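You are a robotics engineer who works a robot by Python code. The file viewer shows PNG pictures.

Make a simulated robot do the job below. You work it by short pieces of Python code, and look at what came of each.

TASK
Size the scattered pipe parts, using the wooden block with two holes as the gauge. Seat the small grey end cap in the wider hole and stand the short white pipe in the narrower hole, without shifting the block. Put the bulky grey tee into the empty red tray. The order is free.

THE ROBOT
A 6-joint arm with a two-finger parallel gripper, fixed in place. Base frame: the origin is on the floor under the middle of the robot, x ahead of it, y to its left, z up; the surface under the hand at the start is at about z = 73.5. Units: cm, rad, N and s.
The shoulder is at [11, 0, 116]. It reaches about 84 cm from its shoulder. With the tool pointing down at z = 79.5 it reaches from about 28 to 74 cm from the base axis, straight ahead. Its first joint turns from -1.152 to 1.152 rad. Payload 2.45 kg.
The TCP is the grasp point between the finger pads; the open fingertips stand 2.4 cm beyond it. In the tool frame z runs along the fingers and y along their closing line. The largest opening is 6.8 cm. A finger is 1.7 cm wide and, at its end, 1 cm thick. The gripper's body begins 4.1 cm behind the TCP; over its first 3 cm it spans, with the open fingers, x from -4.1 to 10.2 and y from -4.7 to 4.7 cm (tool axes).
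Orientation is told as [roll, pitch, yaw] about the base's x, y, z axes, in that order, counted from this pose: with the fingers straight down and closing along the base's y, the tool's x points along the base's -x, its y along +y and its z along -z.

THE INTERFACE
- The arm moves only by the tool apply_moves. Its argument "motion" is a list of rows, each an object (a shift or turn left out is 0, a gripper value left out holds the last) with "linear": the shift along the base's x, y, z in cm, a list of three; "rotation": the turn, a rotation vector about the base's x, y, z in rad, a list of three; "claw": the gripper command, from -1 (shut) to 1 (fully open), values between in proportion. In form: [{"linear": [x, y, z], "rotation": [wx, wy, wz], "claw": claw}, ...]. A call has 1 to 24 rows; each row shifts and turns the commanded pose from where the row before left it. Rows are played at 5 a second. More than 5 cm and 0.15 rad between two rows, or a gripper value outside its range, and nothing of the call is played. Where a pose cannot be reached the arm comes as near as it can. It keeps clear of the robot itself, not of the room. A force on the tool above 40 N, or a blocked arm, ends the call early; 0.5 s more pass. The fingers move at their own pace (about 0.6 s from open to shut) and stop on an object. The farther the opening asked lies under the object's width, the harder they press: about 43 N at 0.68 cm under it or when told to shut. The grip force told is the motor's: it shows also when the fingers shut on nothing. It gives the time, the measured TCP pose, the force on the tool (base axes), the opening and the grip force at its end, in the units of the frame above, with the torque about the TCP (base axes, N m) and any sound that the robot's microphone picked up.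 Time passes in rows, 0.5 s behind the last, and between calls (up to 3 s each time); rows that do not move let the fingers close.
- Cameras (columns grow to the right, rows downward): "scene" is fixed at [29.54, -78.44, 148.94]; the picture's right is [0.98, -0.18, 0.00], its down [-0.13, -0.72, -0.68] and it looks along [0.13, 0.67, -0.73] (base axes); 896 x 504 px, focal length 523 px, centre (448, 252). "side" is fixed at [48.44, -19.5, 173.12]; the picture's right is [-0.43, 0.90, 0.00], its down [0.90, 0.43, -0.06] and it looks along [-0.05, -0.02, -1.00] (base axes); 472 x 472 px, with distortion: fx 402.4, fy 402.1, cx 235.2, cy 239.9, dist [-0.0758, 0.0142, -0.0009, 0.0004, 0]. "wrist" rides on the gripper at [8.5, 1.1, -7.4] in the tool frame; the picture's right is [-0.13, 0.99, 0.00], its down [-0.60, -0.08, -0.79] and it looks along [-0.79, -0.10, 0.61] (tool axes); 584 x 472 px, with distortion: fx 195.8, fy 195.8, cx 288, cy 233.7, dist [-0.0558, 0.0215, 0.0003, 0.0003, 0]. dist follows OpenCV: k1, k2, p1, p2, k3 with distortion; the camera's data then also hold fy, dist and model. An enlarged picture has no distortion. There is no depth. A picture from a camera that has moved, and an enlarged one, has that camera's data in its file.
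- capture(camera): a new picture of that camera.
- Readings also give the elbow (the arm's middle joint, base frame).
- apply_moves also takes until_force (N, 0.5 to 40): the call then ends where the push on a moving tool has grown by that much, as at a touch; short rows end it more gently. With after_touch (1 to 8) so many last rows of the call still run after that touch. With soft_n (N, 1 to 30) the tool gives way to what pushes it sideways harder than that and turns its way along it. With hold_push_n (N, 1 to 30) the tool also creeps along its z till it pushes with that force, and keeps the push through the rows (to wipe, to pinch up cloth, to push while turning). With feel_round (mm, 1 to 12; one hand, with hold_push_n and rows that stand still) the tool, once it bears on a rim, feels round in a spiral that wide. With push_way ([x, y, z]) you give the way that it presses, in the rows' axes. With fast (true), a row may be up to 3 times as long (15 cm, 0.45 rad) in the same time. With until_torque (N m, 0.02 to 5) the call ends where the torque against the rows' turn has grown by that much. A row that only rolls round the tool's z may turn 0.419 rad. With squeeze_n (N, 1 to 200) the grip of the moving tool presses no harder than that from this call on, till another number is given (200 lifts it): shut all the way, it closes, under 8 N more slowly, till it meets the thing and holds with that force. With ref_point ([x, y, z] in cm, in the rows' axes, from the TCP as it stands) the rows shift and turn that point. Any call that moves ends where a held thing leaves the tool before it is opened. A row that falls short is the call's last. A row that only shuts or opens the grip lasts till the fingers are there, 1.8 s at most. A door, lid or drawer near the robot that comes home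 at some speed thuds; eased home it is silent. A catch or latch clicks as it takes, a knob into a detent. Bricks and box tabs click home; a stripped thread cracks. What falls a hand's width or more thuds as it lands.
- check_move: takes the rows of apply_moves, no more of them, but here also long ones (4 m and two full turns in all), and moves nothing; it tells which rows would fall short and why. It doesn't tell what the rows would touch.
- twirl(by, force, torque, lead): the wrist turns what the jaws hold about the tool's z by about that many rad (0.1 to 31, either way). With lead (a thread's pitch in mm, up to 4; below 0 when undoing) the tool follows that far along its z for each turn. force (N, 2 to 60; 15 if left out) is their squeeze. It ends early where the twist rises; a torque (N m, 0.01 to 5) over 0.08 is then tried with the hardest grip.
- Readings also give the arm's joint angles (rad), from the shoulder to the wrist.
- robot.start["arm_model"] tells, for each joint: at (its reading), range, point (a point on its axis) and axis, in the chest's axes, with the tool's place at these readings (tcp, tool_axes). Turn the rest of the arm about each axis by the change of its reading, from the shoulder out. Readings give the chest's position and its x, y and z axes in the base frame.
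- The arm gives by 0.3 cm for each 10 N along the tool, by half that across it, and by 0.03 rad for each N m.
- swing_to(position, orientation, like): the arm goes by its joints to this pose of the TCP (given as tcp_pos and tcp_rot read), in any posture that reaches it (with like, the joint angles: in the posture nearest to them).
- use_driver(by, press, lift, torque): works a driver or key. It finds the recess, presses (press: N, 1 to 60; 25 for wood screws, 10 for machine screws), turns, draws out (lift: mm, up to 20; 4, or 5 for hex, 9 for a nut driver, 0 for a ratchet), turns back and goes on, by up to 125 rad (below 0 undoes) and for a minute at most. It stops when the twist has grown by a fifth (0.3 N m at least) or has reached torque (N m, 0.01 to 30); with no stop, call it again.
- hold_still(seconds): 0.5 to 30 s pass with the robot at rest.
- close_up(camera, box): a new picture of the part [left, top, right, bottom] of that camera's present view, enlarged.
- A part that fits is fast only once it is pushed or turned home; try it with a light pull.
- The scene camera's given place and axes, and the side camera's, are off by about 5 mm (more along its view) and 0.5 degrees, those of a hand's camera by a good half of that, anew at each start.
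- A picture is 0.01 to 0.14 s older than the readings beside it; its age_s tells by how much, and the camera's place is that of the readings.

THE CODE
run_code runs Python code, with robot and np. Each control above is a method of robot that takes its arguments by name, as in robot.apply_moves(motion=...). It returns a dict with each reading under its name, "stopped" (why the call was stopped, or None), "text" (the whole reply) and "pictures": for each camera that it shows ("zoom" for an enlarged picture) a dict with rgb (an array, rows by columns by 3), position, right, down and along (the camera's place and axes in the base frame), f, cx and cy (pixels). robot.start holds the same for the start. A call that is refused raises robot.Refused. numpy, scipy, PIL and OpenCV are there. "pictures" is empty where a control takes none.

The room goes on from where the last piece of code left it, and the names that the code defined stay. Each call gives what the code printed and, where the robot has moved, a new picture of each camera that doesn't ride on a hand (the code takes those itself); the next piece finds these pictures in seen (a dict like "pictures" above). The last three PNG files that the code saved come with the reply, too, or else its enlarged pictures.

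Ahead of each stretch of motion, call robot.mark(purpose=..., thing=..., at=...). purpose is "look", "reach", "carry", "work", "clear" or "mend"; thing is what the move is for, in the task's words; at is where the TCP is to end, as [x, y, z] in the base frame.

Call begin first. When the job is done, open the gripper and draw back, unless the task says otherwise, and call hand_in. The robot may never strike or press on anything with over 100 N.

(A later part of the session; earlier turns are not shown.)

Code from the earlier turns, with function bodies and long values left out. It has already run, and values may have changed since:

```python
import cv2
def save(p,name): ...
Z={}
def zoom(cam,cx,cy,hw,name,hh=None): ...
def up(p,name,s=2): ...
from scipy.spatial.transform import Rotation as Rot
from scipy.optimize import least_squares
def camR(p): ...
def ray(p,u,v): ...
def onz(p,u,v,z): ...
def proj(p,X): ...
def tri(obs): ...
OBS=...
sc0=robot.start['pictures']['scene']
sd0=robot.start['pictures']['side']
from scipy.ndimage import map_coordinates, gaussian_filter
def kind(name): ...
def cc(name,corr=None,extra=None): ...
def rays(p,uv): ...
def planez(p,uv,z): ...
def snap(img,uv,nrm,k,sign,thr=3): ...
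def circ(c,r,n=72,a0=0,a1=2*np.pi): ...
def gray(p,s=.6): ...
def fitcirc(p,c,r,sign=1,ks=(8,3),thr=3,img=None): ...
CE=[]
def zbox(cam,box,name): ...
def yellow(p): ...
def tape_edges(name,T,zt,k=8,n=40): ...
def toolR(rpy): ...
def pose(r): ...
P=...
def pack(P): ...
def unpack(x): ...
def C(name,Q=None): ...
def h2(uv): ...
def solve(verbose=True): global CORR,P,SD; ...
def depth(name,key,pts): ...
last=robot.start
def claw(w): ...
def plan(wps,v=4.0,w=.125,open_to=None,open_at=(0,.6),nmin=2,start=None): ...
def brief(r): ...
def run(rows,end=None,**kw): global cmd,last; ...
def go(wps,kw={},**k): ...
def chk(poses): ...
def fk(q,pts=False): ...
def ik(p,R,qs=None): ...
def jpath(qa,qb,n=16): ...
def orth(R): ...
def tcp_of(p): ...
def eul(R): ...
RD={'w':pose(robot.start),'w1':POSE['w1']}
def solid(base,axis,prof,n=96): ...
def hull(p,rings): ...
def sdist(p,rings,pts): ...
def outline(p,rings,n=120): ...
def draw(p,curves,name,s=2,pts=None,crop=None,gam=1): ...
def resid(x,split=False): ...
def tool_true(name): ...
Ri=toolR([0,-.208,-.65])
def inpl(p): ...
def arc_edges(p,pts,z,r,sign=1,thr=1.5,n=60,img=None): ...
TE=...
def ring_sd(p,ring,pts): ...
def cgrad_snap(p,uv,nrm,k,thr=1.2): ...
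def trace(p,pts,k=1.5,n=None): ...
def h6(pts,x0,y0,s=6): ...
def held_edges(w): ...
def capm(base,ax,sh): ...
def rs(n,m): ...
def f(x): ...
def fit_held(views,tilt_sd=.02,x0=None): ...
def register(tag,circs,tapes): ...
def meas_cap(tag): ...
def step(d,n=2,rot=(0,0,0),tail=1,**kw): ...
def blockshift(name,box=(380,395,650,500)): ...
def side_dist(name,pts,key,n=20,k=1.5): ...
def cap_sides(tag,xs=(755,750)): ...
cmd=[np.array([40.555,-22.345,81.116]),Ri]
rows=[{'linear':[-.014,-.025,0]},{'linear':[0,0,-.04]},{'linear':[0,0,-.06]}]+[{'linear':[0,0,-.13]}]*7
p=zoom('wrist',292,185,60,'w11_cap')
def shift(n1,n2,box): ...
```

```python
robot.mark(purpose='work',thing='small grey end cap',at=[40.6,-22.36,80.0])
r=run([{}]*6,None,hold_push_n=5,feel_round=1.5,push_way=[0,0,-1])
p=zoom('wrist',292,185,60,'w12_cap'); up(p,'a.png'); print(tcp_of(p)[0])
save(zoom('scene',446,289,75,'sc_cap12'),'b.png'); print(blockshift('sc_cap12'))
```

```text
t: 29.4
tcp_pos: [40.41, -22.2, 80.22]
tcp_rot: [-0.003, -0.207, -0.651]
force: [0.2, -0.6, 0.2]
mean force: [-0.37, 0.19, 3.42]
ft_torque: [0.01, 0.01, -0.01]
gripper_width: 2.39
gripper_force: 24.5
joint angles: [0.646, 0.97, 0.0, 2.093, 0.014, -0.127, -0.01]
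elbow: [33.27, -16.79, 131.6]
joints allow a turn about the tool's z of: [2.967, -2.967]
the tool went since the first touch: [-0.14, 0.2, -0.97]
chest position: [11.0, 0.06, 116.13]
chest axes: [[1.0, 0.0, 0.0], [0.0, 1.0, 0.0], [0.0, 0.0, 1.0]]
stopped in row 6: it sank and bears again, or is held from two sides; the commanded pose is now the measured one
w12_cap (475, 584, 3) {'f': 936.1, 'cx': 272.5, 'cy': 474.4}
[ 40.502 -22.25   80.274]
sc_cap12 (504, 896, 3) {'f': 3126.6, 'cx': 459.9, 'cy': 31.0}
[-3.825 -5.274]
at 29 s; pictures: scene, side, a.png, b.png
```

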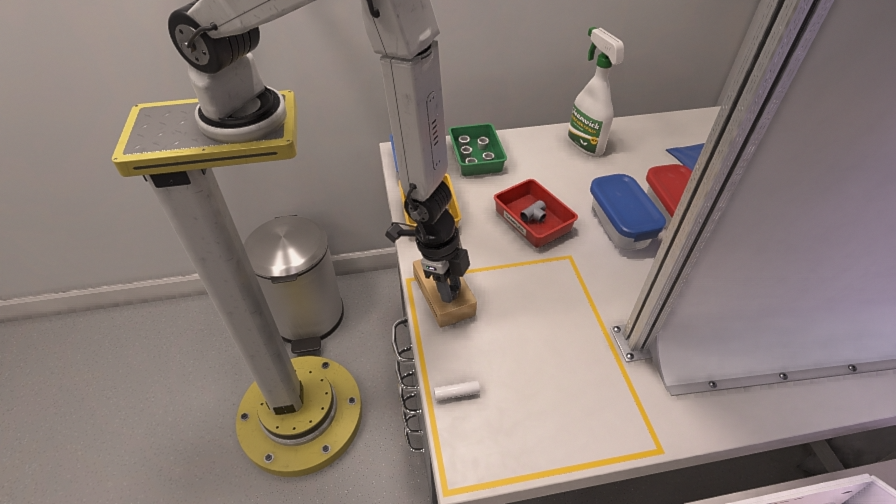

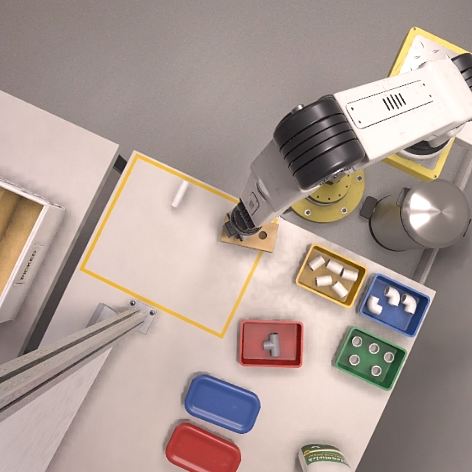

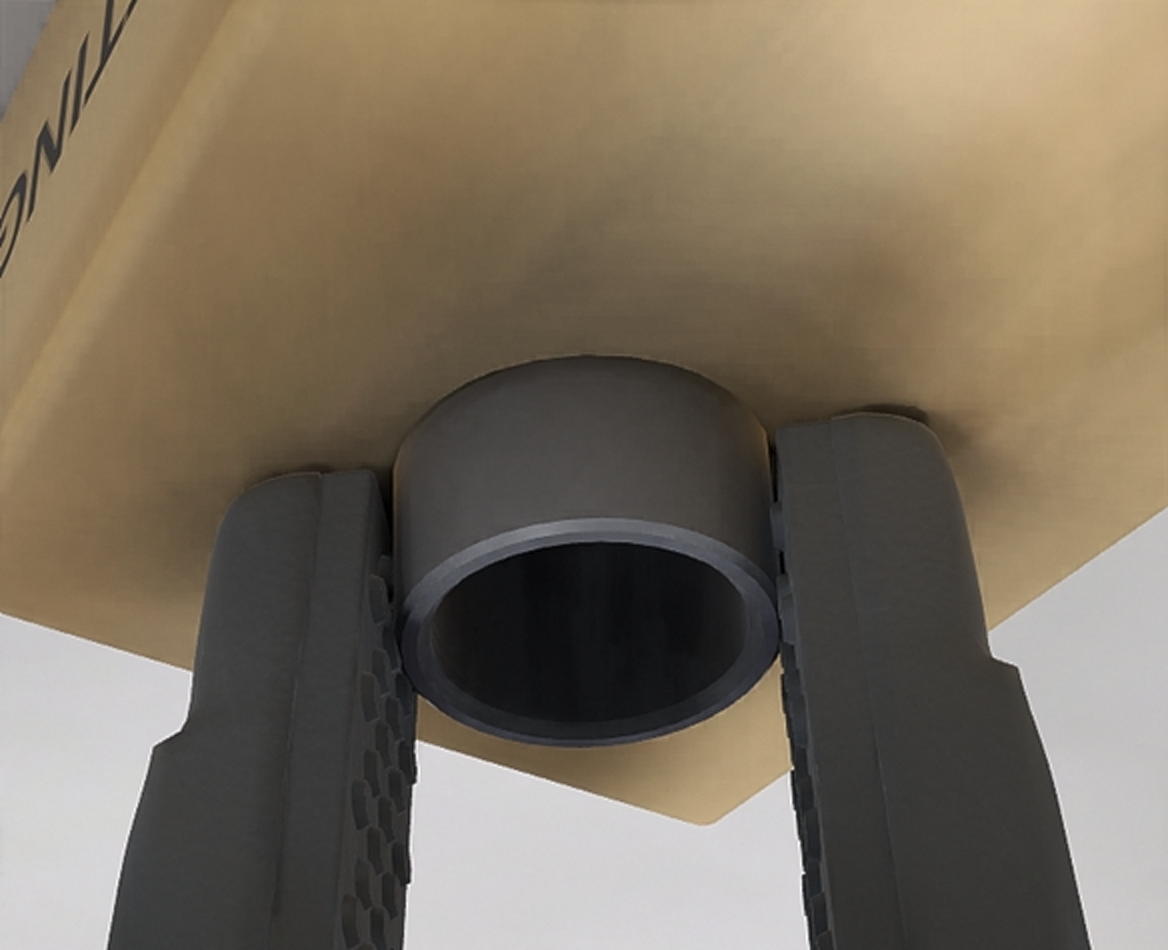

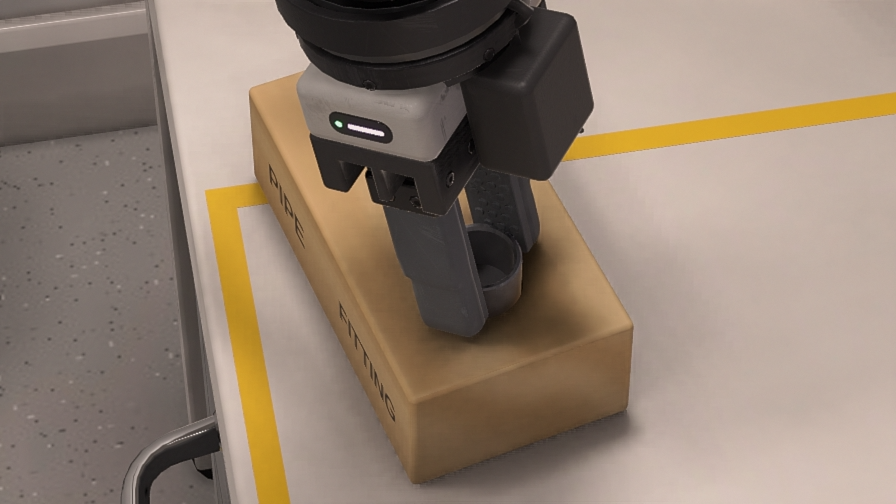

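```python
cmd=[np.array([40.46,-22.2,80.2]),toolR([-.002,-.207,-.651])]
robot.mark(purpose='clear',thing='small grey end cap',at=[40.46,-22.2,83.2])
r=run([{'linear':[0,0,.06],'claw':claw(4.0)},{},{},{'linear':[0,0,1.]},{'linear':[0,0,1.3]},{'linear':[0,0,.64]}],[cmd[0]+[0,0,3],cmd[1]])
p=zoom('wrist',292,165,60,'w13_cap'); up(p,'a.png'); print(tcp_of(p)[0])
save(zoom('scene',446,289,75,'sc_cap13'),'b.png'); print(blockshift('sc_cap13'))
```

```text
t: 31.2
tcp_pos: [40.49, -22.32, 83.2]
tcp_rot: [-0.003, -0.207, -0.651]
force: [-0.3, -0.1, -0.8]
ft_torque: [-0.02, 0.0, 0.0]
gripper_width: 4.02
gripper_force: 0.1
joint angles: [0.646, 0.873, 0.0, 2.142, 0.023, -0.08, -0.017]
elbow: [31.66, -15.79, 134.0]
joints allow a turn about the tool's z of: [3.142, -3.142]
chest position: [11.0, 0.06, 116.13]
chest axes: [[1.0, 0.0, 0.0], [0.0, 1.0, 0.0], [0.0, 0.0, 1.0]]
w13_cap (475, 584, 3) {'f': 932.3, 'cx': 272.6, 'cy': 571.0}
[ 40.652 -22.334  83.237]
sc_cap13 (504, 896, 3) {'f': 3126.6, 'cx': 459.9, 'cy': 31.0}
[-3.817 -5.267]
at 31 s; pictures: scene, side, a.png, b.png
```

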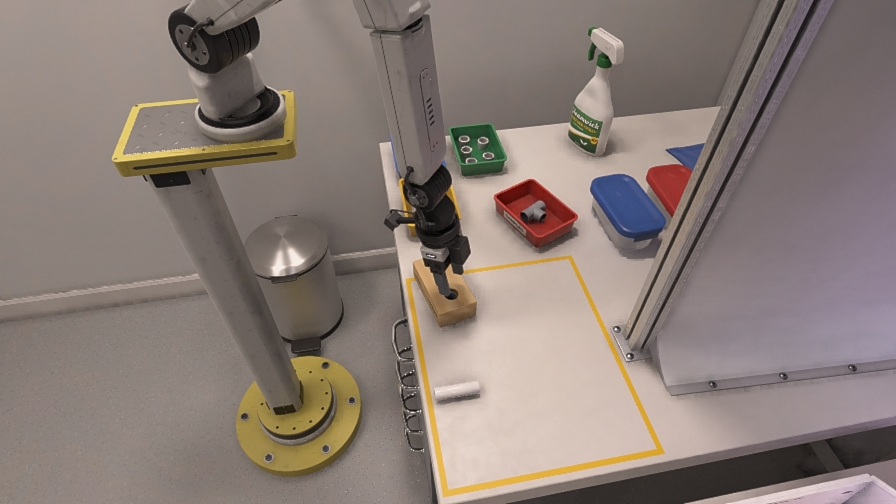

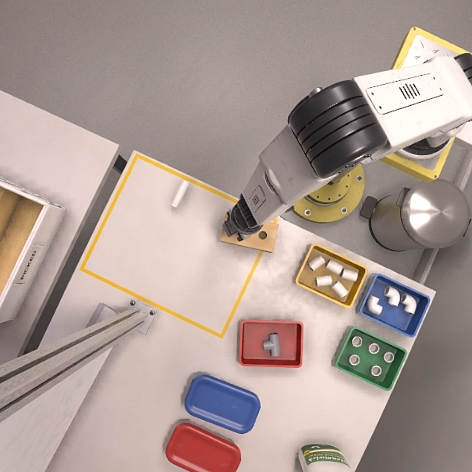

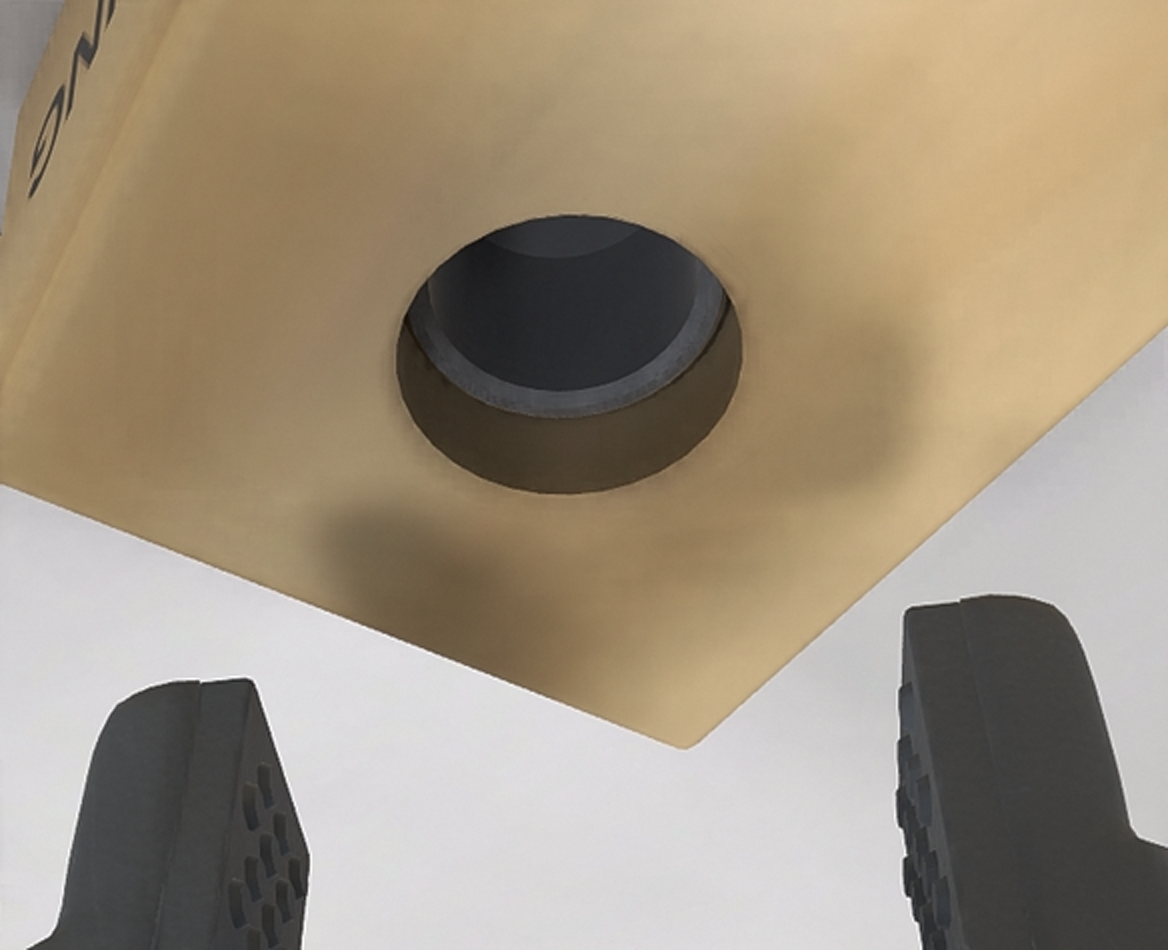

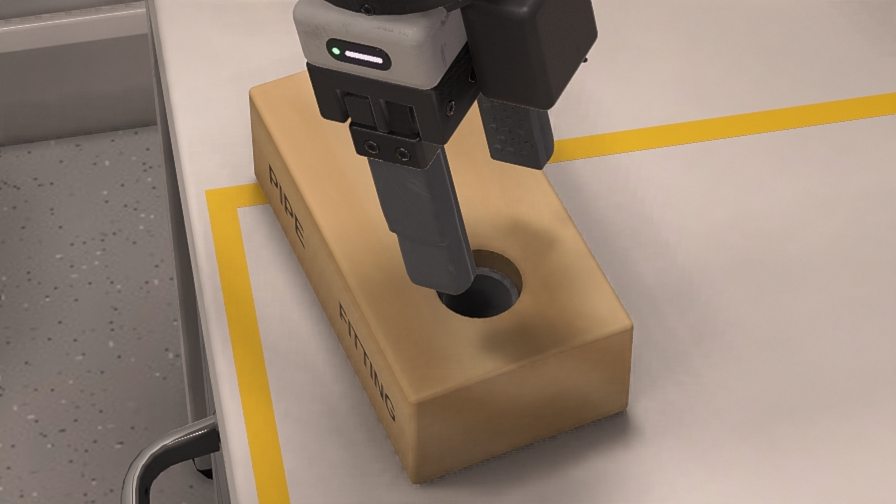

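```python
p=C('w13_cap'); c,rr,e=fitcirc(p,onz(p,*h2((569,355)),P['zb'][0]),1.275,ks=(10,5,2)); print(c,rr)
pts=h2([(430,360),(480,400),(555,418),(640,399),(700,352)])
s=least_squares(lambda z:np.linalg.norm(planez(p,pts,z[0])[:,:2]-c[:2],axis=1)-(rr-.06),[77]); print('cap top below block top',P['zb'][0]-s.x,s.fun)
for k in ['pipeA','pipeB']: print(k,*tri([(C(n),u_,v_) for n,u_,v_ in OBS[k]]))
pA=tri([(C(n),u_,v_) for n,u_,v_ in OBS['pipeA']])[0]; pB=tri([(C(n),u_,v_) for n,u_,v_ in OBS['pipeB']])[0]
zoom('scene',457,391,75,'sc_pipe13'); print(shift('sc_pipe','sc_pipe13',(300,180,600,320)))
Rp=toolR([0,np.pi/4,0]); tipc=np.array([pA[0]+4.6,(pA[1]+pB[1])/2,P['zt'][0]+.98]); tcp_pipe=tipc-2.4*Rp[:,2]; pre=tcp_pipe+[1,0,3.2]
qa=ik(cmd[0],cmd[1],last['joint angles'])[0]; qb=ik(pre,Rp,[.8,1.3,0,1.,-0.5,1.2,-.7])[0]; print(qa,qb,ik(tcp_pipe,Rp,qb))
wp=[(p_+[0,0,1.0*np.sin(np.pi*(i+1)/12)],orth(R_)) for i,(p_,R_) in enumerate(jpath(qa,qb,12))]; wp[-1]=(pre,Rp)
for p_,R_ in wp: print(p_,eul(R_))
rows,end=plan(wp); print(len(rows),robot.check_move(motion=rows)['text'])
```

```text
[ 41.018 -22.623  77.436] 1.2962878252164356
cap top below block top [0.779] [ 0.007  0.009  0.005 -0.013 -0.009]
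pipeA [ 35.008 -38.939  74.356] [0.018 0.049 0.038]
pipeB [ 42.03  -38.962  74.342] [0.036 0.045 0.023]
sc_pipe13 (504, 896, 3) {'f': 3126.6, 'cx': 394.2, 'cy': -578.3}
[0.067 0.101]
[ 0.644  0.871  0.     2.144  0.042 -0.081 -0.036] [ 0.727  1.567  0.     0.76  -0.492  1.47  -0.507] (array([ 0.738,  1.653,  0.   ,  0.691, -0.5  ,  1.45 , -0.506]), 0.0, 0.38)
[ 41.678 -23.374  82.167] [-0.011 -0.135 -0.573]
[ 42.653 -24.645  81.261] [-0.018 -0.061 -0.498]
[ 43.395 -26.011  80.473] [-0.025  0.014 -0.424]
[ 43.917 -27.461  79.8  ] [-0.03   0.091 -0.355]
[ 44.234 -28.98   79.243] [-0.034  0.17  -0.29 ]
[ 44.365 -30.543  78.805] [-0.037  0.252 -0.23 ]
[ 44.328 -32.124  78.497] [-0.037  0.337 -0.175]
[ 44.142 -33.686  78.328] [-0.035  0.423 -0.126]
[ 43.827 -35.192  78.31 ] [-0.03   0.512 -0.084]
[ 43.402 -36.6    78.456] [-0.023  0.602 -0.049]
[ 42.889 -37.867  78.776] [-0.013  0.694 -0.021]
[ 42.305 -38.95   79.276] [0.    0.785 0.   ]
12 every row is in reach
at 31 s; pictures: scene, side, 107_zoom.png
```

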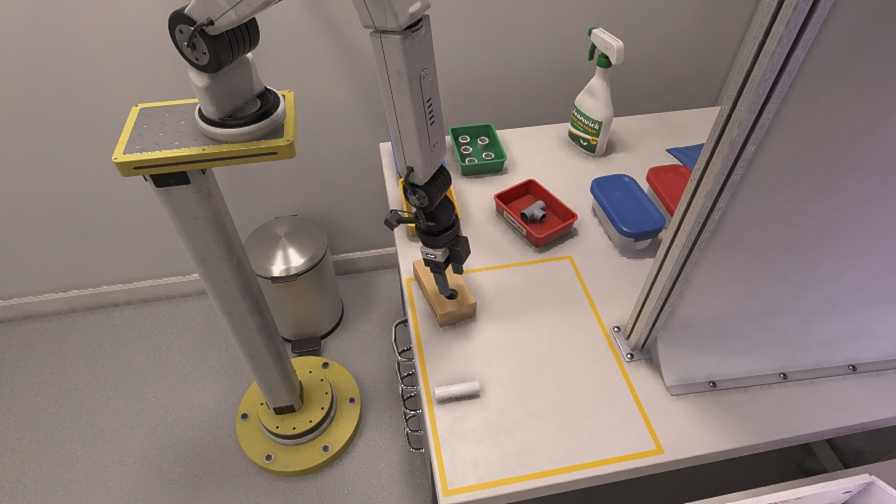

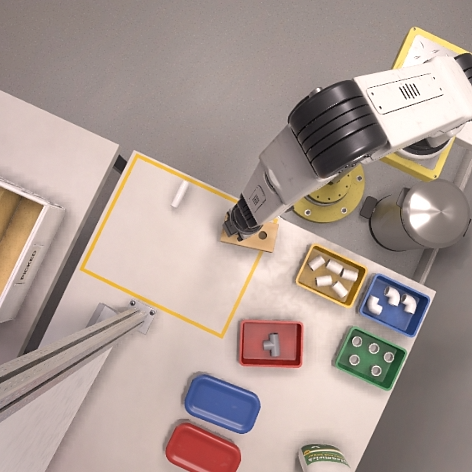

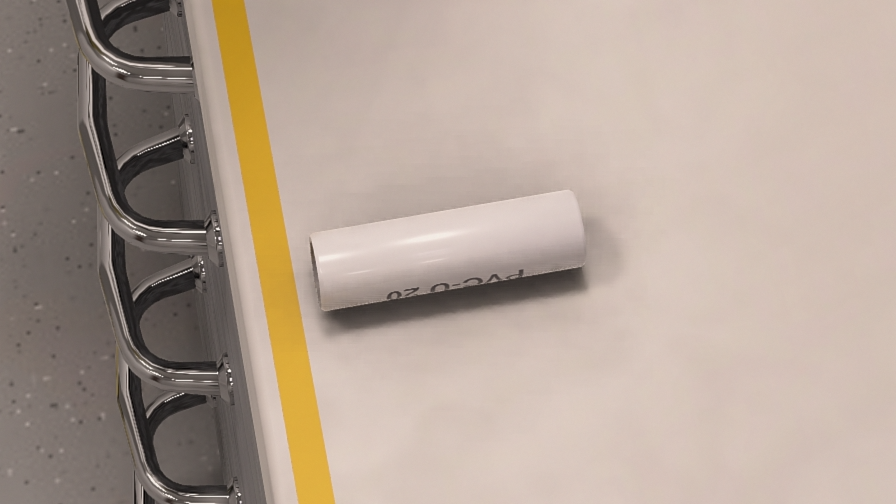

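```python
wp=[]
for i,(p_,R_) in enumerate(jpath(qa,qb,12)):
    s_=(i+1)/12; q_=cmd[0]+(pre-cmd[0])*s_; q_[:2]=(q_[:2]+p_[:2])/2 if i>1 else p_[:2]; q_[2]=cmd[0][2]+(pre[2]-cmd[0][2])*s_**2.5
    wp.append((np.r_[p_[:2],q_[2]],orth(R_)))
wp[-1]=(pre,Rp)
rows,end=plan(wp); tx=robot.check_move(motion=rows)['text']; print(len(rows),tx)
assert 'every row' in tx
robot.mark(purpose='reach',thing='short white pipe',at=tcp_pipe.tolist())
r=run(rows+[{}],end); RD['w14']=pose(r)
p=zoom('wrist',292,175,95,'w14_pipe'); up(p,'a.png'); print(tcp_of(p)[0],eul(tcp_of(p)[1]),cmd[0])
up(zbox('wrist',[0,0,584,472],'w14_all'),'b.png')
save(zoom('scene',446,289,75,'sc_block14'),'c.png')
```

```text
12 every row is in reach
t: 34.3
tcp_pos: [42.24, -39.11, 79.46]
tcp_rot: [0.005, 0.784, 0.001]
force: [-0.4, 0.6, 0.0]
ft_torque: [-0.01, -0.01, 0.01]
gripper_width: 4.02
gripper_force: 0.1
joint angles: [0.73, 1.569, 0.0, 0.754, -0.489, 1.475, -0.513]
elbow: [34.21, -21.0, 113.48]
joints allow a turn about the tool's z of: [3.491, -2.443]
chest position: [11.0, 0.06, 116.13]
chest axes: [[1.0, 0.0, 0.0], [0.0, 1.0, 0.0], [0.0, 0.0, 1.0]]
w14_pipe (475, 584, 3) {'f': 583.4, 'cx': 279.7, 'cy': 418.3}
[ 42.412 -39.041  79.414] [0.009 0.784 0.004] [ 42.305 -38.95   79.276]
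sc_block14 (504, 896, 3) {'f': 3126.6, 'cx': 459.9, 'cy': 31.0}
at 34 s; pictures: scene, side, a.png, b.png, c.png
```

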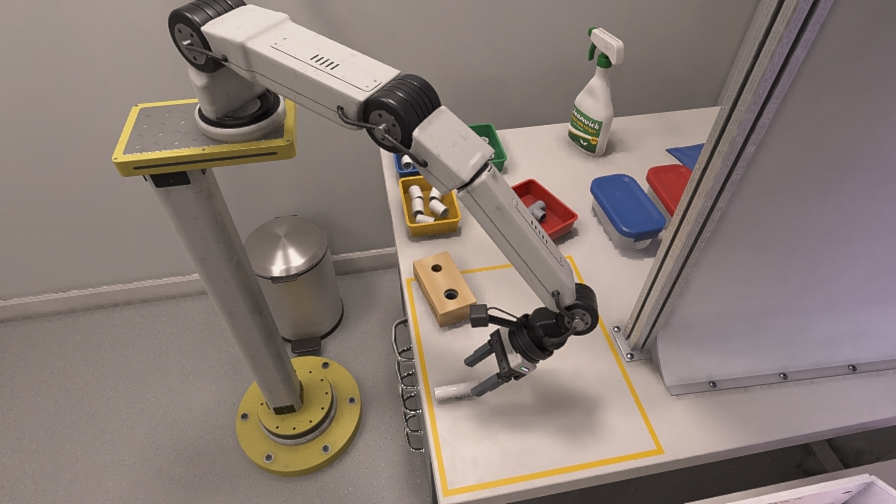

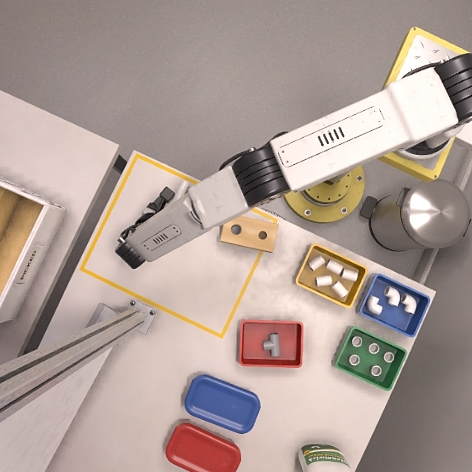

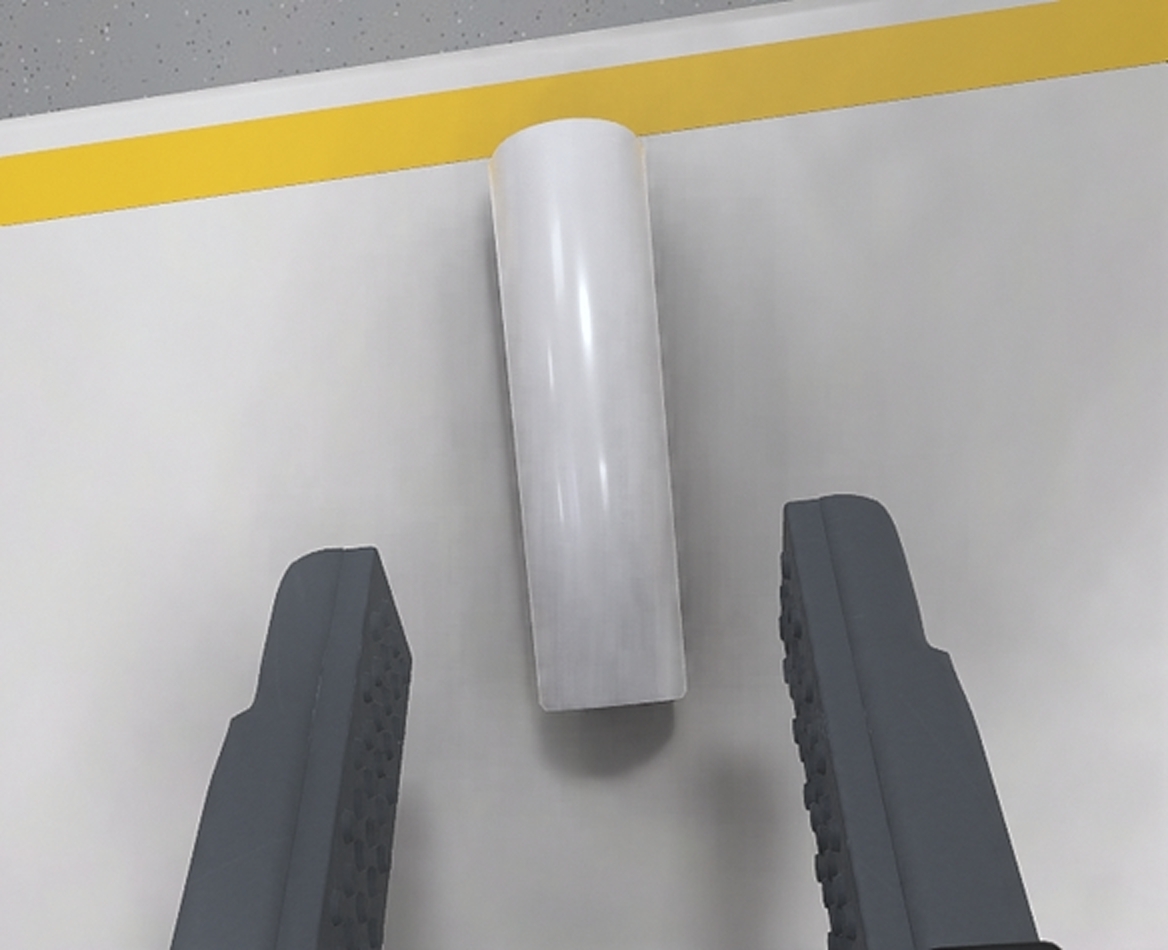

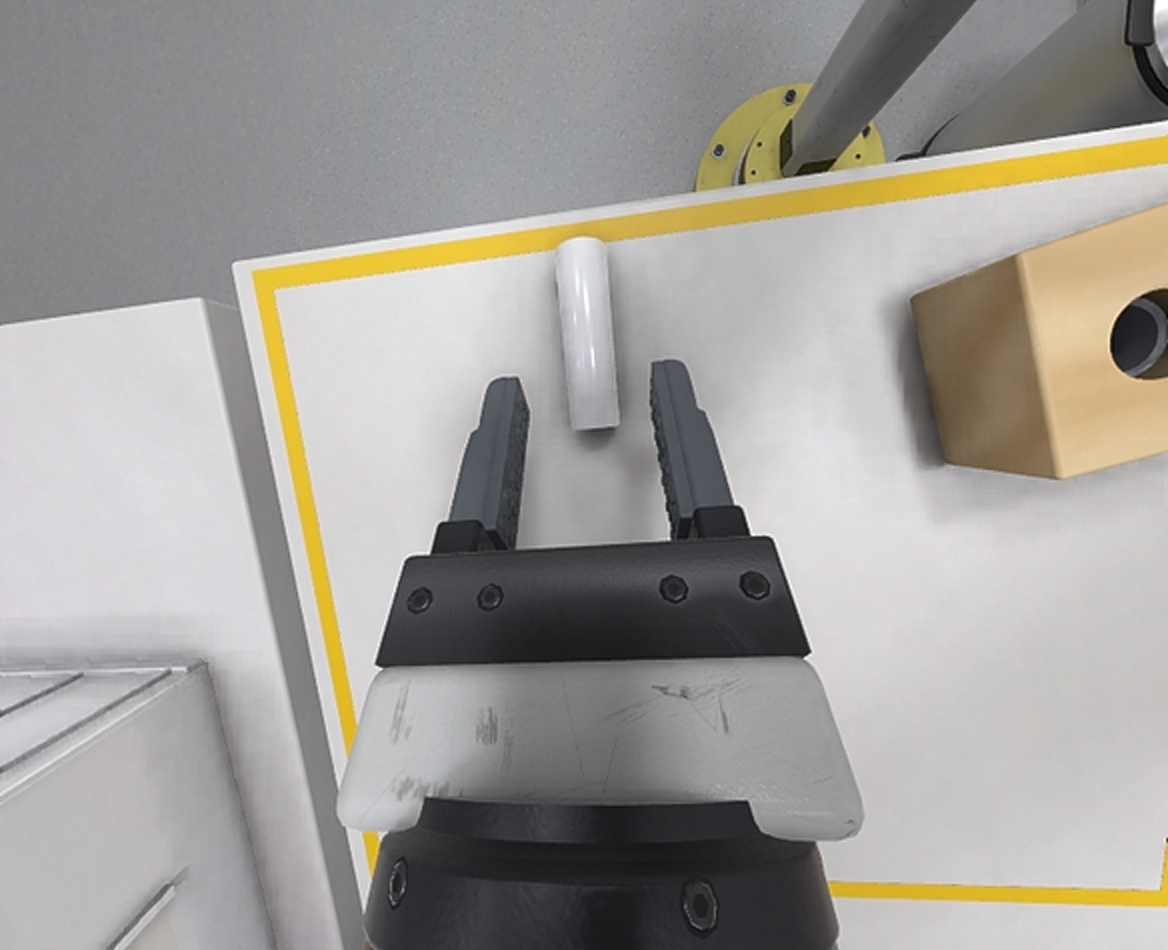

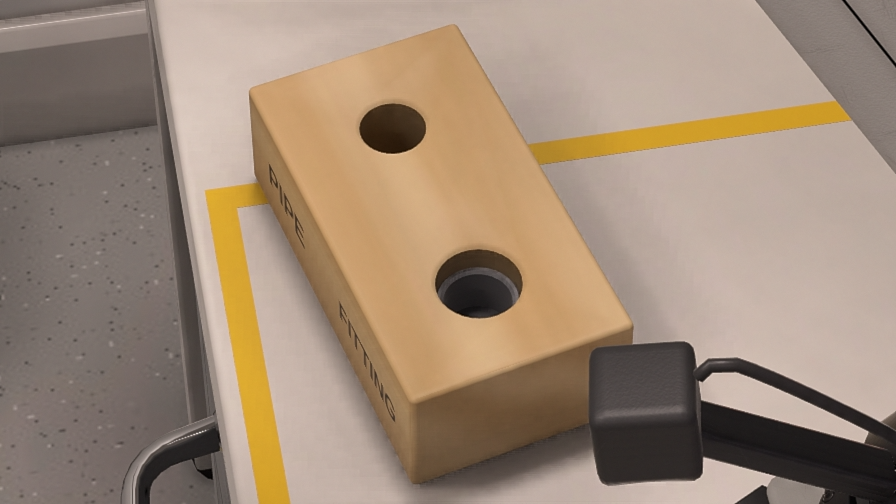

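```python
zoom('side',248,233,39,'sd_block14')
for key in ['wide','narrow']:
    P[key+'2']=P[key]+[-.08,.22,0]
    for n,n0 in [('sc_block14','sc_block'),('sd_block14','sd_block')]:
        c,rr,e=fitcirc(C(n),np.r_[P[key+'2'][:2],P['zb']],P[key][2],ks=(3,2)); c0,_,_=fitcirc(C(n0),np.r_[P[key][:2],P['zb']],P[key][2],ks=(3,2))
        print(key,n,c,rr,len(e),c-c0); CE.append((key+'2',n,e))
p=C('w13_cap'); c,rr,e=fitcirc(p,onz(p,*h2((569,355)),P['zb'][0]),1.275,ks=(10,5,2)); CE.append(('wide2','w13_cap',e)); P['e_w13']=np.zeros(6)
o=tape_edges('w14_all',P['T'],P['zt'][0],k=4); print([(a[1],a[2],len(a[3])) for a in o]); TE+=o; P['e_w14']=np.zeros(6)
CE[:]=[c_ for c_ in CE if c_[0]!='cap' or c_[1] in('sc_cap','sd_cap','w_cap')]
solve(False)
for k in ['w','zt','zb','wide','narrow','wide2','narrow2','e_w14']: print(k,P[k],SD[k])
def pipem(base,ax,sh): return solid(base,ax,[(0,sh[0]-sh[2]),(sh[2],sh[0]),(sh[1]-sh[2],sh[0]),(sh[1],sh[0]-sh[2])])
EP={'w14_pipe':np.vstack([trace(Z['w14_pipe'],h2(x)) for x in [[(497,148),(530,126),(575,118),(612,121),(638,135)],[(489,175),(538,695)],[(647,155),(686,685)],[(548,712),(680,699)]]]),
'sc_pipe':np.vstack([trace(Z['sc_pipe'],x) for x in [[(318,231),(566,190)],[(328,310),(578,268)],[(575,194),(583,215),(586,240),(585,262)]]]),
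'w_pipe':np.vstack([trace(Z['w_pipe'],h2(x)) for x in [[(382,168),(643,793)],[(542,128),(773,755)],[(652,804),(690,805),(735,793),(770,772)]]])}
def f(x): 
    m=pipem(x[:3],[1,x[3],0],[x[4],x[5],.08]); return np.concatenate([sdist(C(n),m,e) for n,e in EP.items()])
s=least_squares(f,[*pA,0,1,7],loss='soft_l1',f_scale=.4); print(s.x,np.median(np.abs(s.fun))); xp=s.x; PS=np.array([xp[4],xp[5],.08])
t,R=tool_true('w14_pipe'); print(t,eul(R))
```

```text
sd_block14 (472, 472, 3) {'f': 2429.8, 'cx': 158.3, 'cy': 277.5}
wide sc_block14 [ 40.785 -22.347  77.436] 1.2728842081458458 72 [-0.075  0.202  0.   ]
wide sd_block14 [ 40.79  -22.351  77.436] 1.2823677532060886 72 [-0.068  0.206  0.   ]
narrow sc_block14 [ 39.343 -15.987  77.436] 1.0103484233937017 72 [-0.062  0.205  0.   ]
narrow sd_block14 [ 39.34  -15.977  77.436] 1.0191816776414677 72 [-0.062  0.207  0.   ]
[(0, 1, 15), (0, -1, 36), (1, -1, 32)]
w [-0.269  0.008  0.181 -0.009 -0.001  0.002] [0.022 0.04  0.066 0.001 0.002 0.001]
zt [73.519] [0.066]
zb [77.532] [0.06]
wide [ 40.906 -22.613   1.272] [0.044 0.039 0.004]
narrow [ 39.465 -16.272   1.015] [0.048 0.044 0.003]
wide2 [ 40.837 -22.413   1.271] [0.045 0.039 0.005]
narrow2 [ 39.403 -16.068   1.01 ] [0.049 0.045 0.005]
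e_w14 [-0.008  0.022 -0.058  0.     0.001 -0.   ] [0.051 0.056 0.054 0.002 0.002 0.002]
[ 35.033 -38.946  74.458  -0.002   1.002   7.032] 0.17408523416244748
[ 42.392 -39.018  79.355] [0.009 0.785 0.004]
at 34 s; pictures: 116_zoom.png
```

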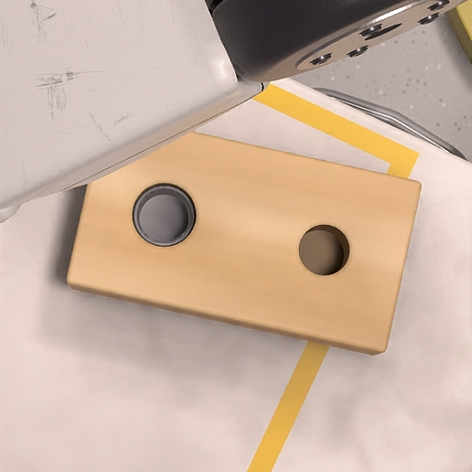

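```python
tipc=np.array([xp[0]+4.6,xp[1]-.01,74.5]); tcp_pipe=tipc-2.4*Rp[:,2]
cmd=[t+[-.03,.03,0],Rp]
robot.mark(purpose='reach',thing='short white pipe',at=tcp_pipe.tolist())
r=go([(tcp_pipe,Rp)],v=1.6,kw=dict(until_force=5)); print(tcp_pipe)
p=zoom('wrist',292,175,95,'w15_pipe'); print(tcp_of(p)[0],eul(tcp_of(p)[1]))
up(p,'b.png')
if not r['stopped']:
    r=run([{'claw':-1},{},{}],squeeze_n=40); RD['w16']=pose(r)
    p=zoom('wrist',292,175,95,'w16_pipe'); up(p,'a.png'); print(tcp_of(p)[0],eul(tcp_of(p)[1])); zbox('wrist',[0,0,584,472],'w16_all')
save(zoom('scene',457,391,75,'sc_pipe16'),'c.png')
```

```text
t: 36.1
tcp_pos: [41.22, -38.99, 76.23]
tcp_rot: [0.003, 0.784, 0.0]
force: [0.3, -0.2, 0.6]
ft_torque: [0.01, 0.0, -0.03]
gripper_width: 4.02
gripper_force: 0.1
joint angles: [0.74, 1.651, 0.0, 0.691, -0.497, 1.452, -0.51]
elbow: [34.31, -20.9, 110.78]
joints allow a turn about the tool's z of: [3.491, -2.443]
chest position: [11.0, 0.06, 116.13]
chest axes: [[1.0, 0.0, 0.0], [0.0, 1.0, 0.0], [0.0, 0.0, 1.0]]
[ 41.33  -38.956  76.197]
w15_pipe (475, 584, 3) {'f': 583.4, 'cx': 279.7, 'cy': 418.3}
[ 41.332 -39.093  76.254] [0.006 0.786 0.001]
t: 37.0
tcp_pos: [41.23, -38.99, 76.24]
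tcp_rot: [0.003, 0.784, 0.0]
force: [-0.5, 0.4, 0.3]
mean force: [0.02, 0.02, 0.04]
ft_torque: [-0.02, 0.0, 0.03]
gripper_width: 1.88
gripper_force: 42.9
joint angles: [0.74, 1.651, 0.0, 0.691, -0.497, 1.452, -0.51]
elbow: [34.12, -21.15, 110.29]
joints allow a turn about the tool's z of: [3.491, -2.443]
chest position: [11.0, 0.06, 116.13]
chest axes: [[1.0, 0.0, 0.0], [0.0, 1.0, 0.0], [0.0, 0.0, 1.0]]
w16_pipe (475, 584, 3) {'f': 583.4, 'cx': 279.7, 'cy': 418.3}
[ 41.33  -39.094  76.274] [0.006 0.786 0.002]
sc_pipe16 (504, 896, 3) {'f': 3126.6, 'cx': 394.2, 'cy': -578.3}
at 37 s; pictures: scene, side, b.png, a.png, c.png
```

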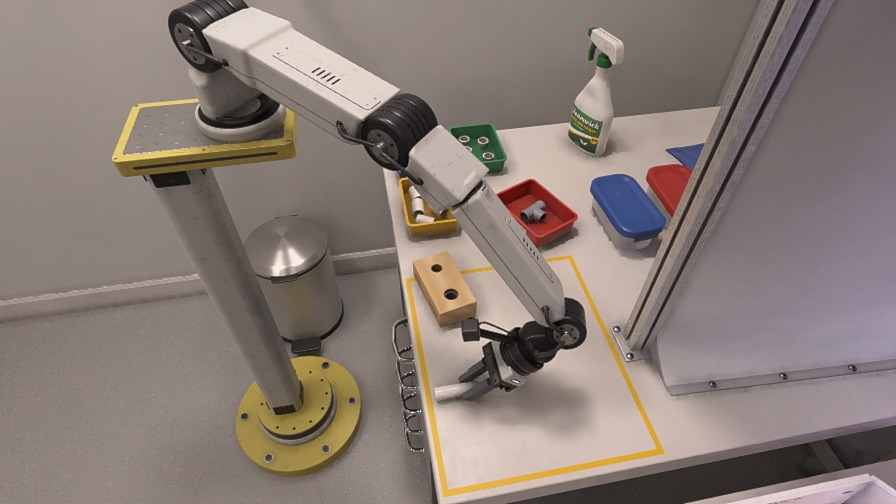

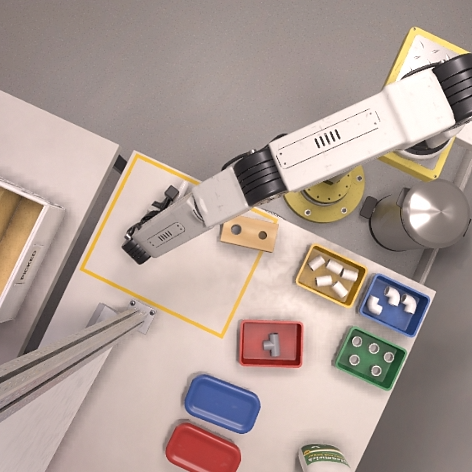

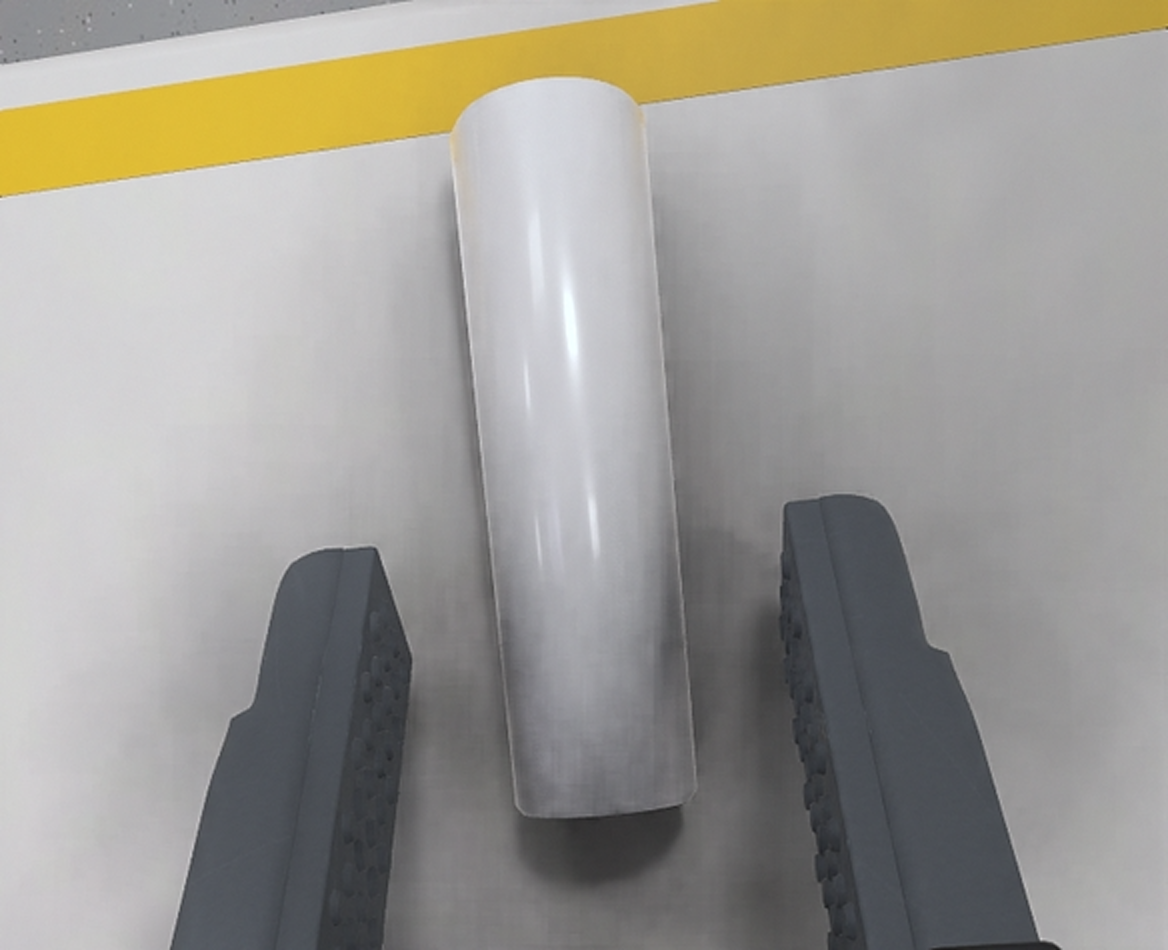

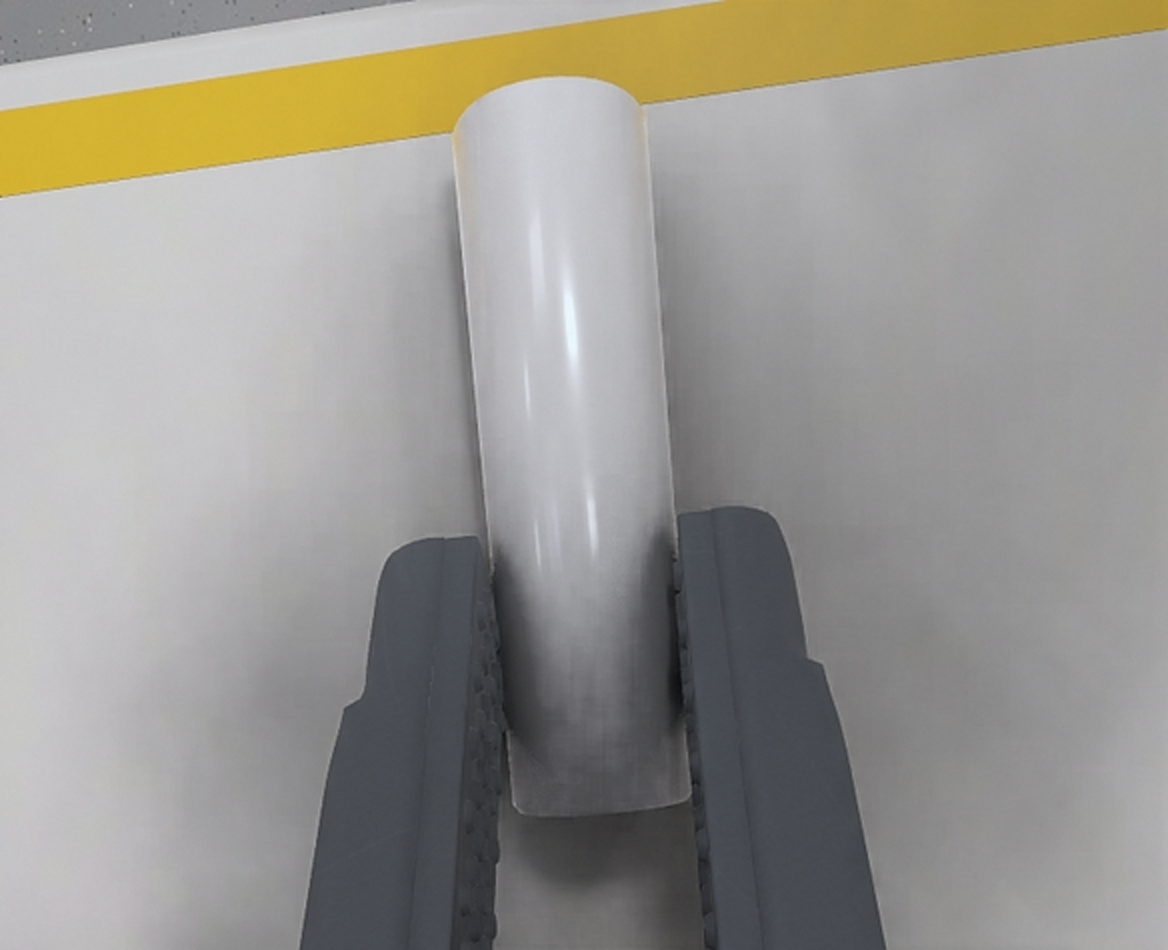

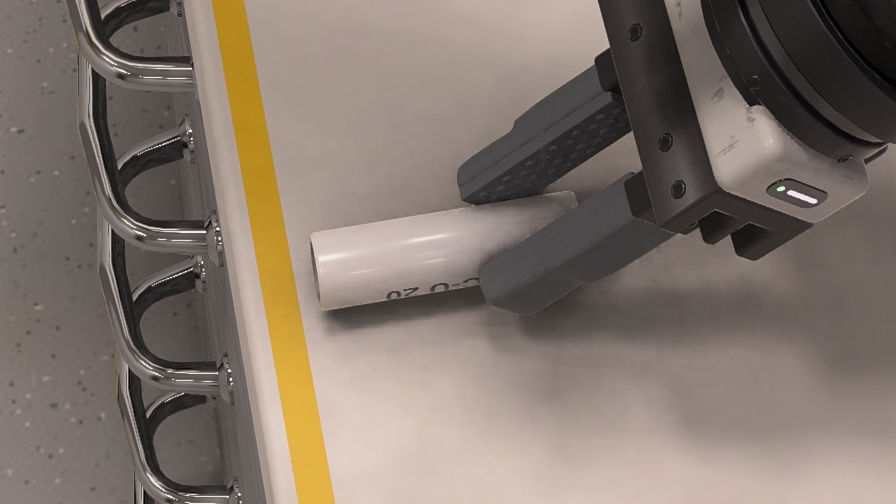

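```python
o=tape_edges('w16_all',P['T'],P['zt'][0],k=4); register('w16',[],o)
def held_pipe(n): return np.vstack([trace(Z[n],h2(x_)) for x_ in [[(458,120),(500,89),(560,76),(610,83),(640,101)],[(454,155),(487,535)],[(648,125),(676,505)],[(525,814),(600,813),(680,802)]]])
EP['w16_pipe']=held_pipe('w16_pipe')
EP['sc_pipe16']=np.vstack([trace(Z['sc_pipe16'],x_) for x_ in [[(318,231),(460,208)],[(328,310),(478,286)],[(310,242),(312,270),(318,302)]]])
def f(x_): 
    m=pipem(x_[:3],[1,x_[3],x_[4]],PS); return np.concatenate([sdist(C(n),m,EP[n]) for n in ['w16_pipe','sc_pipe16']])
s=least_squares(f,[*xp[:3],0,0],loss='soft_l1',f_scale=.4); print(s.x,np.median(np.abs(s.fun)))
t,R=tool_true('w16_pipe'); print(t,eul(R))
pb_t=R.T@(s.x[:3]-t); pa_t=R.T@np.array([1,s.x[3],0]); pa_t/=np.linalg.norm(pa_t); print(pb_t,pa_t)
print('plate corner',tri([(sc0,296,138),(sd0,360,143)]),tri([(sc0,296,92),(sd0,436,180)]))
def align(a,b):
    v=np.cross(a,b); return Rot.from_rotvec(v/max(np.linalg.norm(v),1e-12)*np.arctan2(np.linalg.norm(v),a@b)).as_matrix()
DIR=np.array([.3,-.954,0]); HOLE=np.r_[P['narrow2'][:2],P['zb']]
def pipe_pose(b,th,yaw=.1):
    Rb=toolR([0,-np.pi/4,yaw]); Rb=align(Rb@pa_t,DIR*np.sin(th)+[0,0,np.cos(th)])@Rb; return np.array(b)-Rb@pb_t,Rb
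cmd=[t.copy(),Rp]
pl=t+[-.3,.3,4.5]; qa=ik(pl,Rp,last['joint angles'])[0]
ph,Rh=pipe_pose(HOLE+[0,0,3.],.14); qb=ik(ph,Rh,[.85,.95,0,2.4,-.7,-.96,-.2]); print(qb); qb=qb[0]
hv=pipe_pose(HOLE-DIR*.08+[0,0,.7],.14)
for a_ in [hv,pipe_pose(HOLE,0),pipe_pose(HOLE-[0,0,3],0)]: q_=ik(*a_,qb); print(q_,fk(q_[0],True)[2][5])
wp=[(pl,Rp)]+[(p_,orth(R_)) for p_,R_ in jpath(qa,qb,14)]; wp[-1]=(ph,Rh)
for (p_,R_),s_ in zip(wp,np.linspace(0,1,15)): print(p_,eul(R_),'end',p_+R_@pb_t,'q',(qa+(qb-qa)*s_)[4:6])
```

```text
reg [ 0.037  0.052 -0.092  0.001 -0.    -0.   ] 1.21
[ 35.024 -38.968  74.431  -0.012   0.036] 0.46443550431092717
[ 41.371 -39.037  76.183] [0.007 0.786 0.002]
[3.248 0.041 5.727] [-0.707 -0.009 -0.707]
plate corner (array([ 19.329,  -8.435, 102.874]), array([0.101, 0.101])) (array([ 18.954,   7.261, 101.751]), array([0.127, 0.127]))
(array([ 0.925,  0.877,  0.   ,  2.384, -1.053, -0.819,  0.035]), 0.0, 0.18)
(array([ 0.924,  0.966,  0.   ,  2.341, -1.016, -0.843, -0.018]), 0.0, 0.19) [ 25.978 -19.84   97.338]
(array([ 0.885,  1.014,  0.   ,  2.385, -0.806, -0.948, -0.275]), 0.0, 0.18) [ 25.202 -17.374  96.401]
(array([ 0.885,  1.126,  0.   ,  2.315, -0.785, -0.978, -0.312]), 0.0, 0.23) [ 25.202 -17.374  93.401]
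[ 41.071 -38.737  80.683] [0.    0.785 0.   ] end [ 34.724 -38.695  78.929] q [-0.502  1.419]
[ 40.493 -39.441  79.552] [-0.071  0.706 -0.007] end [ 34.311 -39.764  77.308] q [-0.542  1.259]
[ 40.023 -39.847  78.582] [-0.124  0.62   0.002] end [ 34.075 -40.522  75.84 ] q [-0.581  1.1  ]
[ 39.661 -39.912  77.779] [-0.162  0.529  0.02 ] end [ 34.019 -40.907  74.534] q [-0.62  0.94]
[ 39.4   -39.604  77.157] [-0.187  0.433  0.045] end [ 34.139 -40.867  73.405] q [-0.659  0.78 ]
[ 39.228 -38.897  76.734] [-0.202  0.332  0.073] end [ 34.42 -40.36  72.48] q [-0.699  0.62 ]
[ 39.125 -37.778  76.537] [-0.207  0.225  0.101] end [ 34.842 -39.357  71.792] q [-0.738  0.46 ]
[ 39.072 -36.248  76.596] [-0.204  0.114  0.127] end [ 35.378 -37.846  71.385] q [-0.777  0.3  ]
[ 39.041 -34.322  76.946] [-0.191 -0.002  0.148] end [ 35.995 -35.834  71.307] q [-0.817  0.14 ]
[ 39.009 -32.029  77.622] [-0.169 -0.123  0.161] end [ 36.658 -33.346  71.613] q [-0.856 -0.02 ]
[ 38.947 -29.415  78.658] [-0.136 -0.247  0.164] end [ 37.331 -30.429  72.356] q [-0.895 -0.179]
[ 38.831 -26.537  80.086] [-0.09  -0.374  0.153] end [ 37.977 -27.149  73.586] q [-0.935 -0.339]
[ 38.637 -23.466  81.925] [-0.027 -0.502  0.123] end [ 38.561 -23.593  75.342] q [-0.974 -0.499]
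[ 38.342 -20.284  84.187] [ 0.058 -0.628  0.068] end [ 39.047 -19.861  77.654] q [-1.013 -0.659]
[ 37.926 -17.078  86.868] [ 0.176 -0.749 -0.022] end [ 39.403 -16.068  80.532] q [-1.053 -0.819]
at 37 s; pictures: none, as the robot has not moved
```

```python
def f(x_): 
    m=pipem(x_[:3],[1,x_[3],0],PS); return sdist(C('w16_pipe'),m,EP['w16_pipe'])
s=least_squares(f,[*xp[:3],0],loss='soft_l1',f_scale=.4); print(s.x,np.median(np.abs(s.fun)))
pb_t=R.T@(s.x[:3]-t); pa_t=R.T@np.array([1,s.x[3],0]); pa_t/=np.linalg.norm(pa_t); print(pb_t,pa_t)
ph,Rh=pipe_pose(HOLE+[0,-.3,2.8],.14); qb=ik(ph,Rh,[.85,.95,0,2.4,-.7,-.96,-.2])[0]
hv=pipe_pose(HOLE-DIR*.08+[0,0,.7],.14)
ea=pl+Rp@pb_t; eb=ph+Rh@pb_t; wp=[(pl,Rp)]; q_=qa.copy()
for s_ in np.linspace(0,1,29)[1:]:
    tgt=ea+(eb-ea)*(s_*s_*(3-2*s_)*.5+.5*s_)+[0,0,2.5*np.sin(np.pi*s_)]; qq=qa+(qb-qa)*s_
    def g_(x_):
        qq[[0,1,3]]=x_; a,b=fk(qq); return a+b@pb_t-tgt
    qq[[0,1,3]]=least_squares(g_,q_[[0,1,3]]).x; q_=qq.copy(); a,b=fk(qq); wp.append((a,orth(b)))
    if len(wp)%3==0: print(a,eul(orth(b)),tgt,qq)
wp[-1]=(ph,Rh); wp.append(hv)
rows,end=plan(wp,w=.115); print(len(rows),robot.check_move(motion=rows)['text'])
```

```text
[ 35.01  -38.98   74.441  -0.01 ] 0.07588638514852164
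[3.265 0.029 5.73 ] [-0.707 -0.007 -0.707]
[ 41.14  -37.176  81.651] [-0.043  0.729  0.056] [ 34.912 -37.747  79.556] [ 0.707  1.354  0.     1.12  -0.542  1.26  -0.451]
[ 41.149 -34.385  83.223] [-0.098  0.616  0.145] [ 35.327 -35.772  80.453] [ 0.663  1.181  0.     1.413 -0.603  1.02  -0.394]
[ 41.024 -31.301  84.793] [-0.14   0.474  0.23 ] [ 35.846 -33.302  81.231] [ 0.628  1.024  0.     1.668 -0.663  0.781 -0.337]
[ 40.771 -28.173  86.2  ] [-0.17   0.31   0.301] [ 36.434 -30.502  81.811] [ 0.61   0.887  0.     1.885 -0.723  0.541 -0.28 ]
[ 40.424 -25.206  87.305] [-0.186  0.129  0.35 ] [ 37.057 -27.538  82.136] [ 0.612  0.78   0.     2.063 -0.784  0.302 -0.223]
[ 40.022 -22.563  88.008] [-0.184 -0.061  0.372] [ 37.679 -24.573  82.18 ] [ 0.638  0.711  0.     2.201 -0.844  0.062 -0.166]
[ 39.586 -20.373  88.258] [-0.155 -0.256  0.355] [ 38.267 -21.774  81.949] [ 0.689  0.688  0.     2.299 -0.904 -0.178 -0.109]
[ 39.093 -18.734  88.042] [-0.086 -0.45   0.284] [ 38.786 -19.304  81.479] [ 0.763  0.718  0.     2.358 -0.964 -0.417 -0.052]
[ 38.472 -17.711  87.372] [ 0.044 -0.636  0.136] [ 39.201 -17.329  80.828] [ 0.859  0.801  0.     2.379 -1.025 -0.657  0.005]
20 every row is in reach
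at 37 s; pictures: scene, side
```

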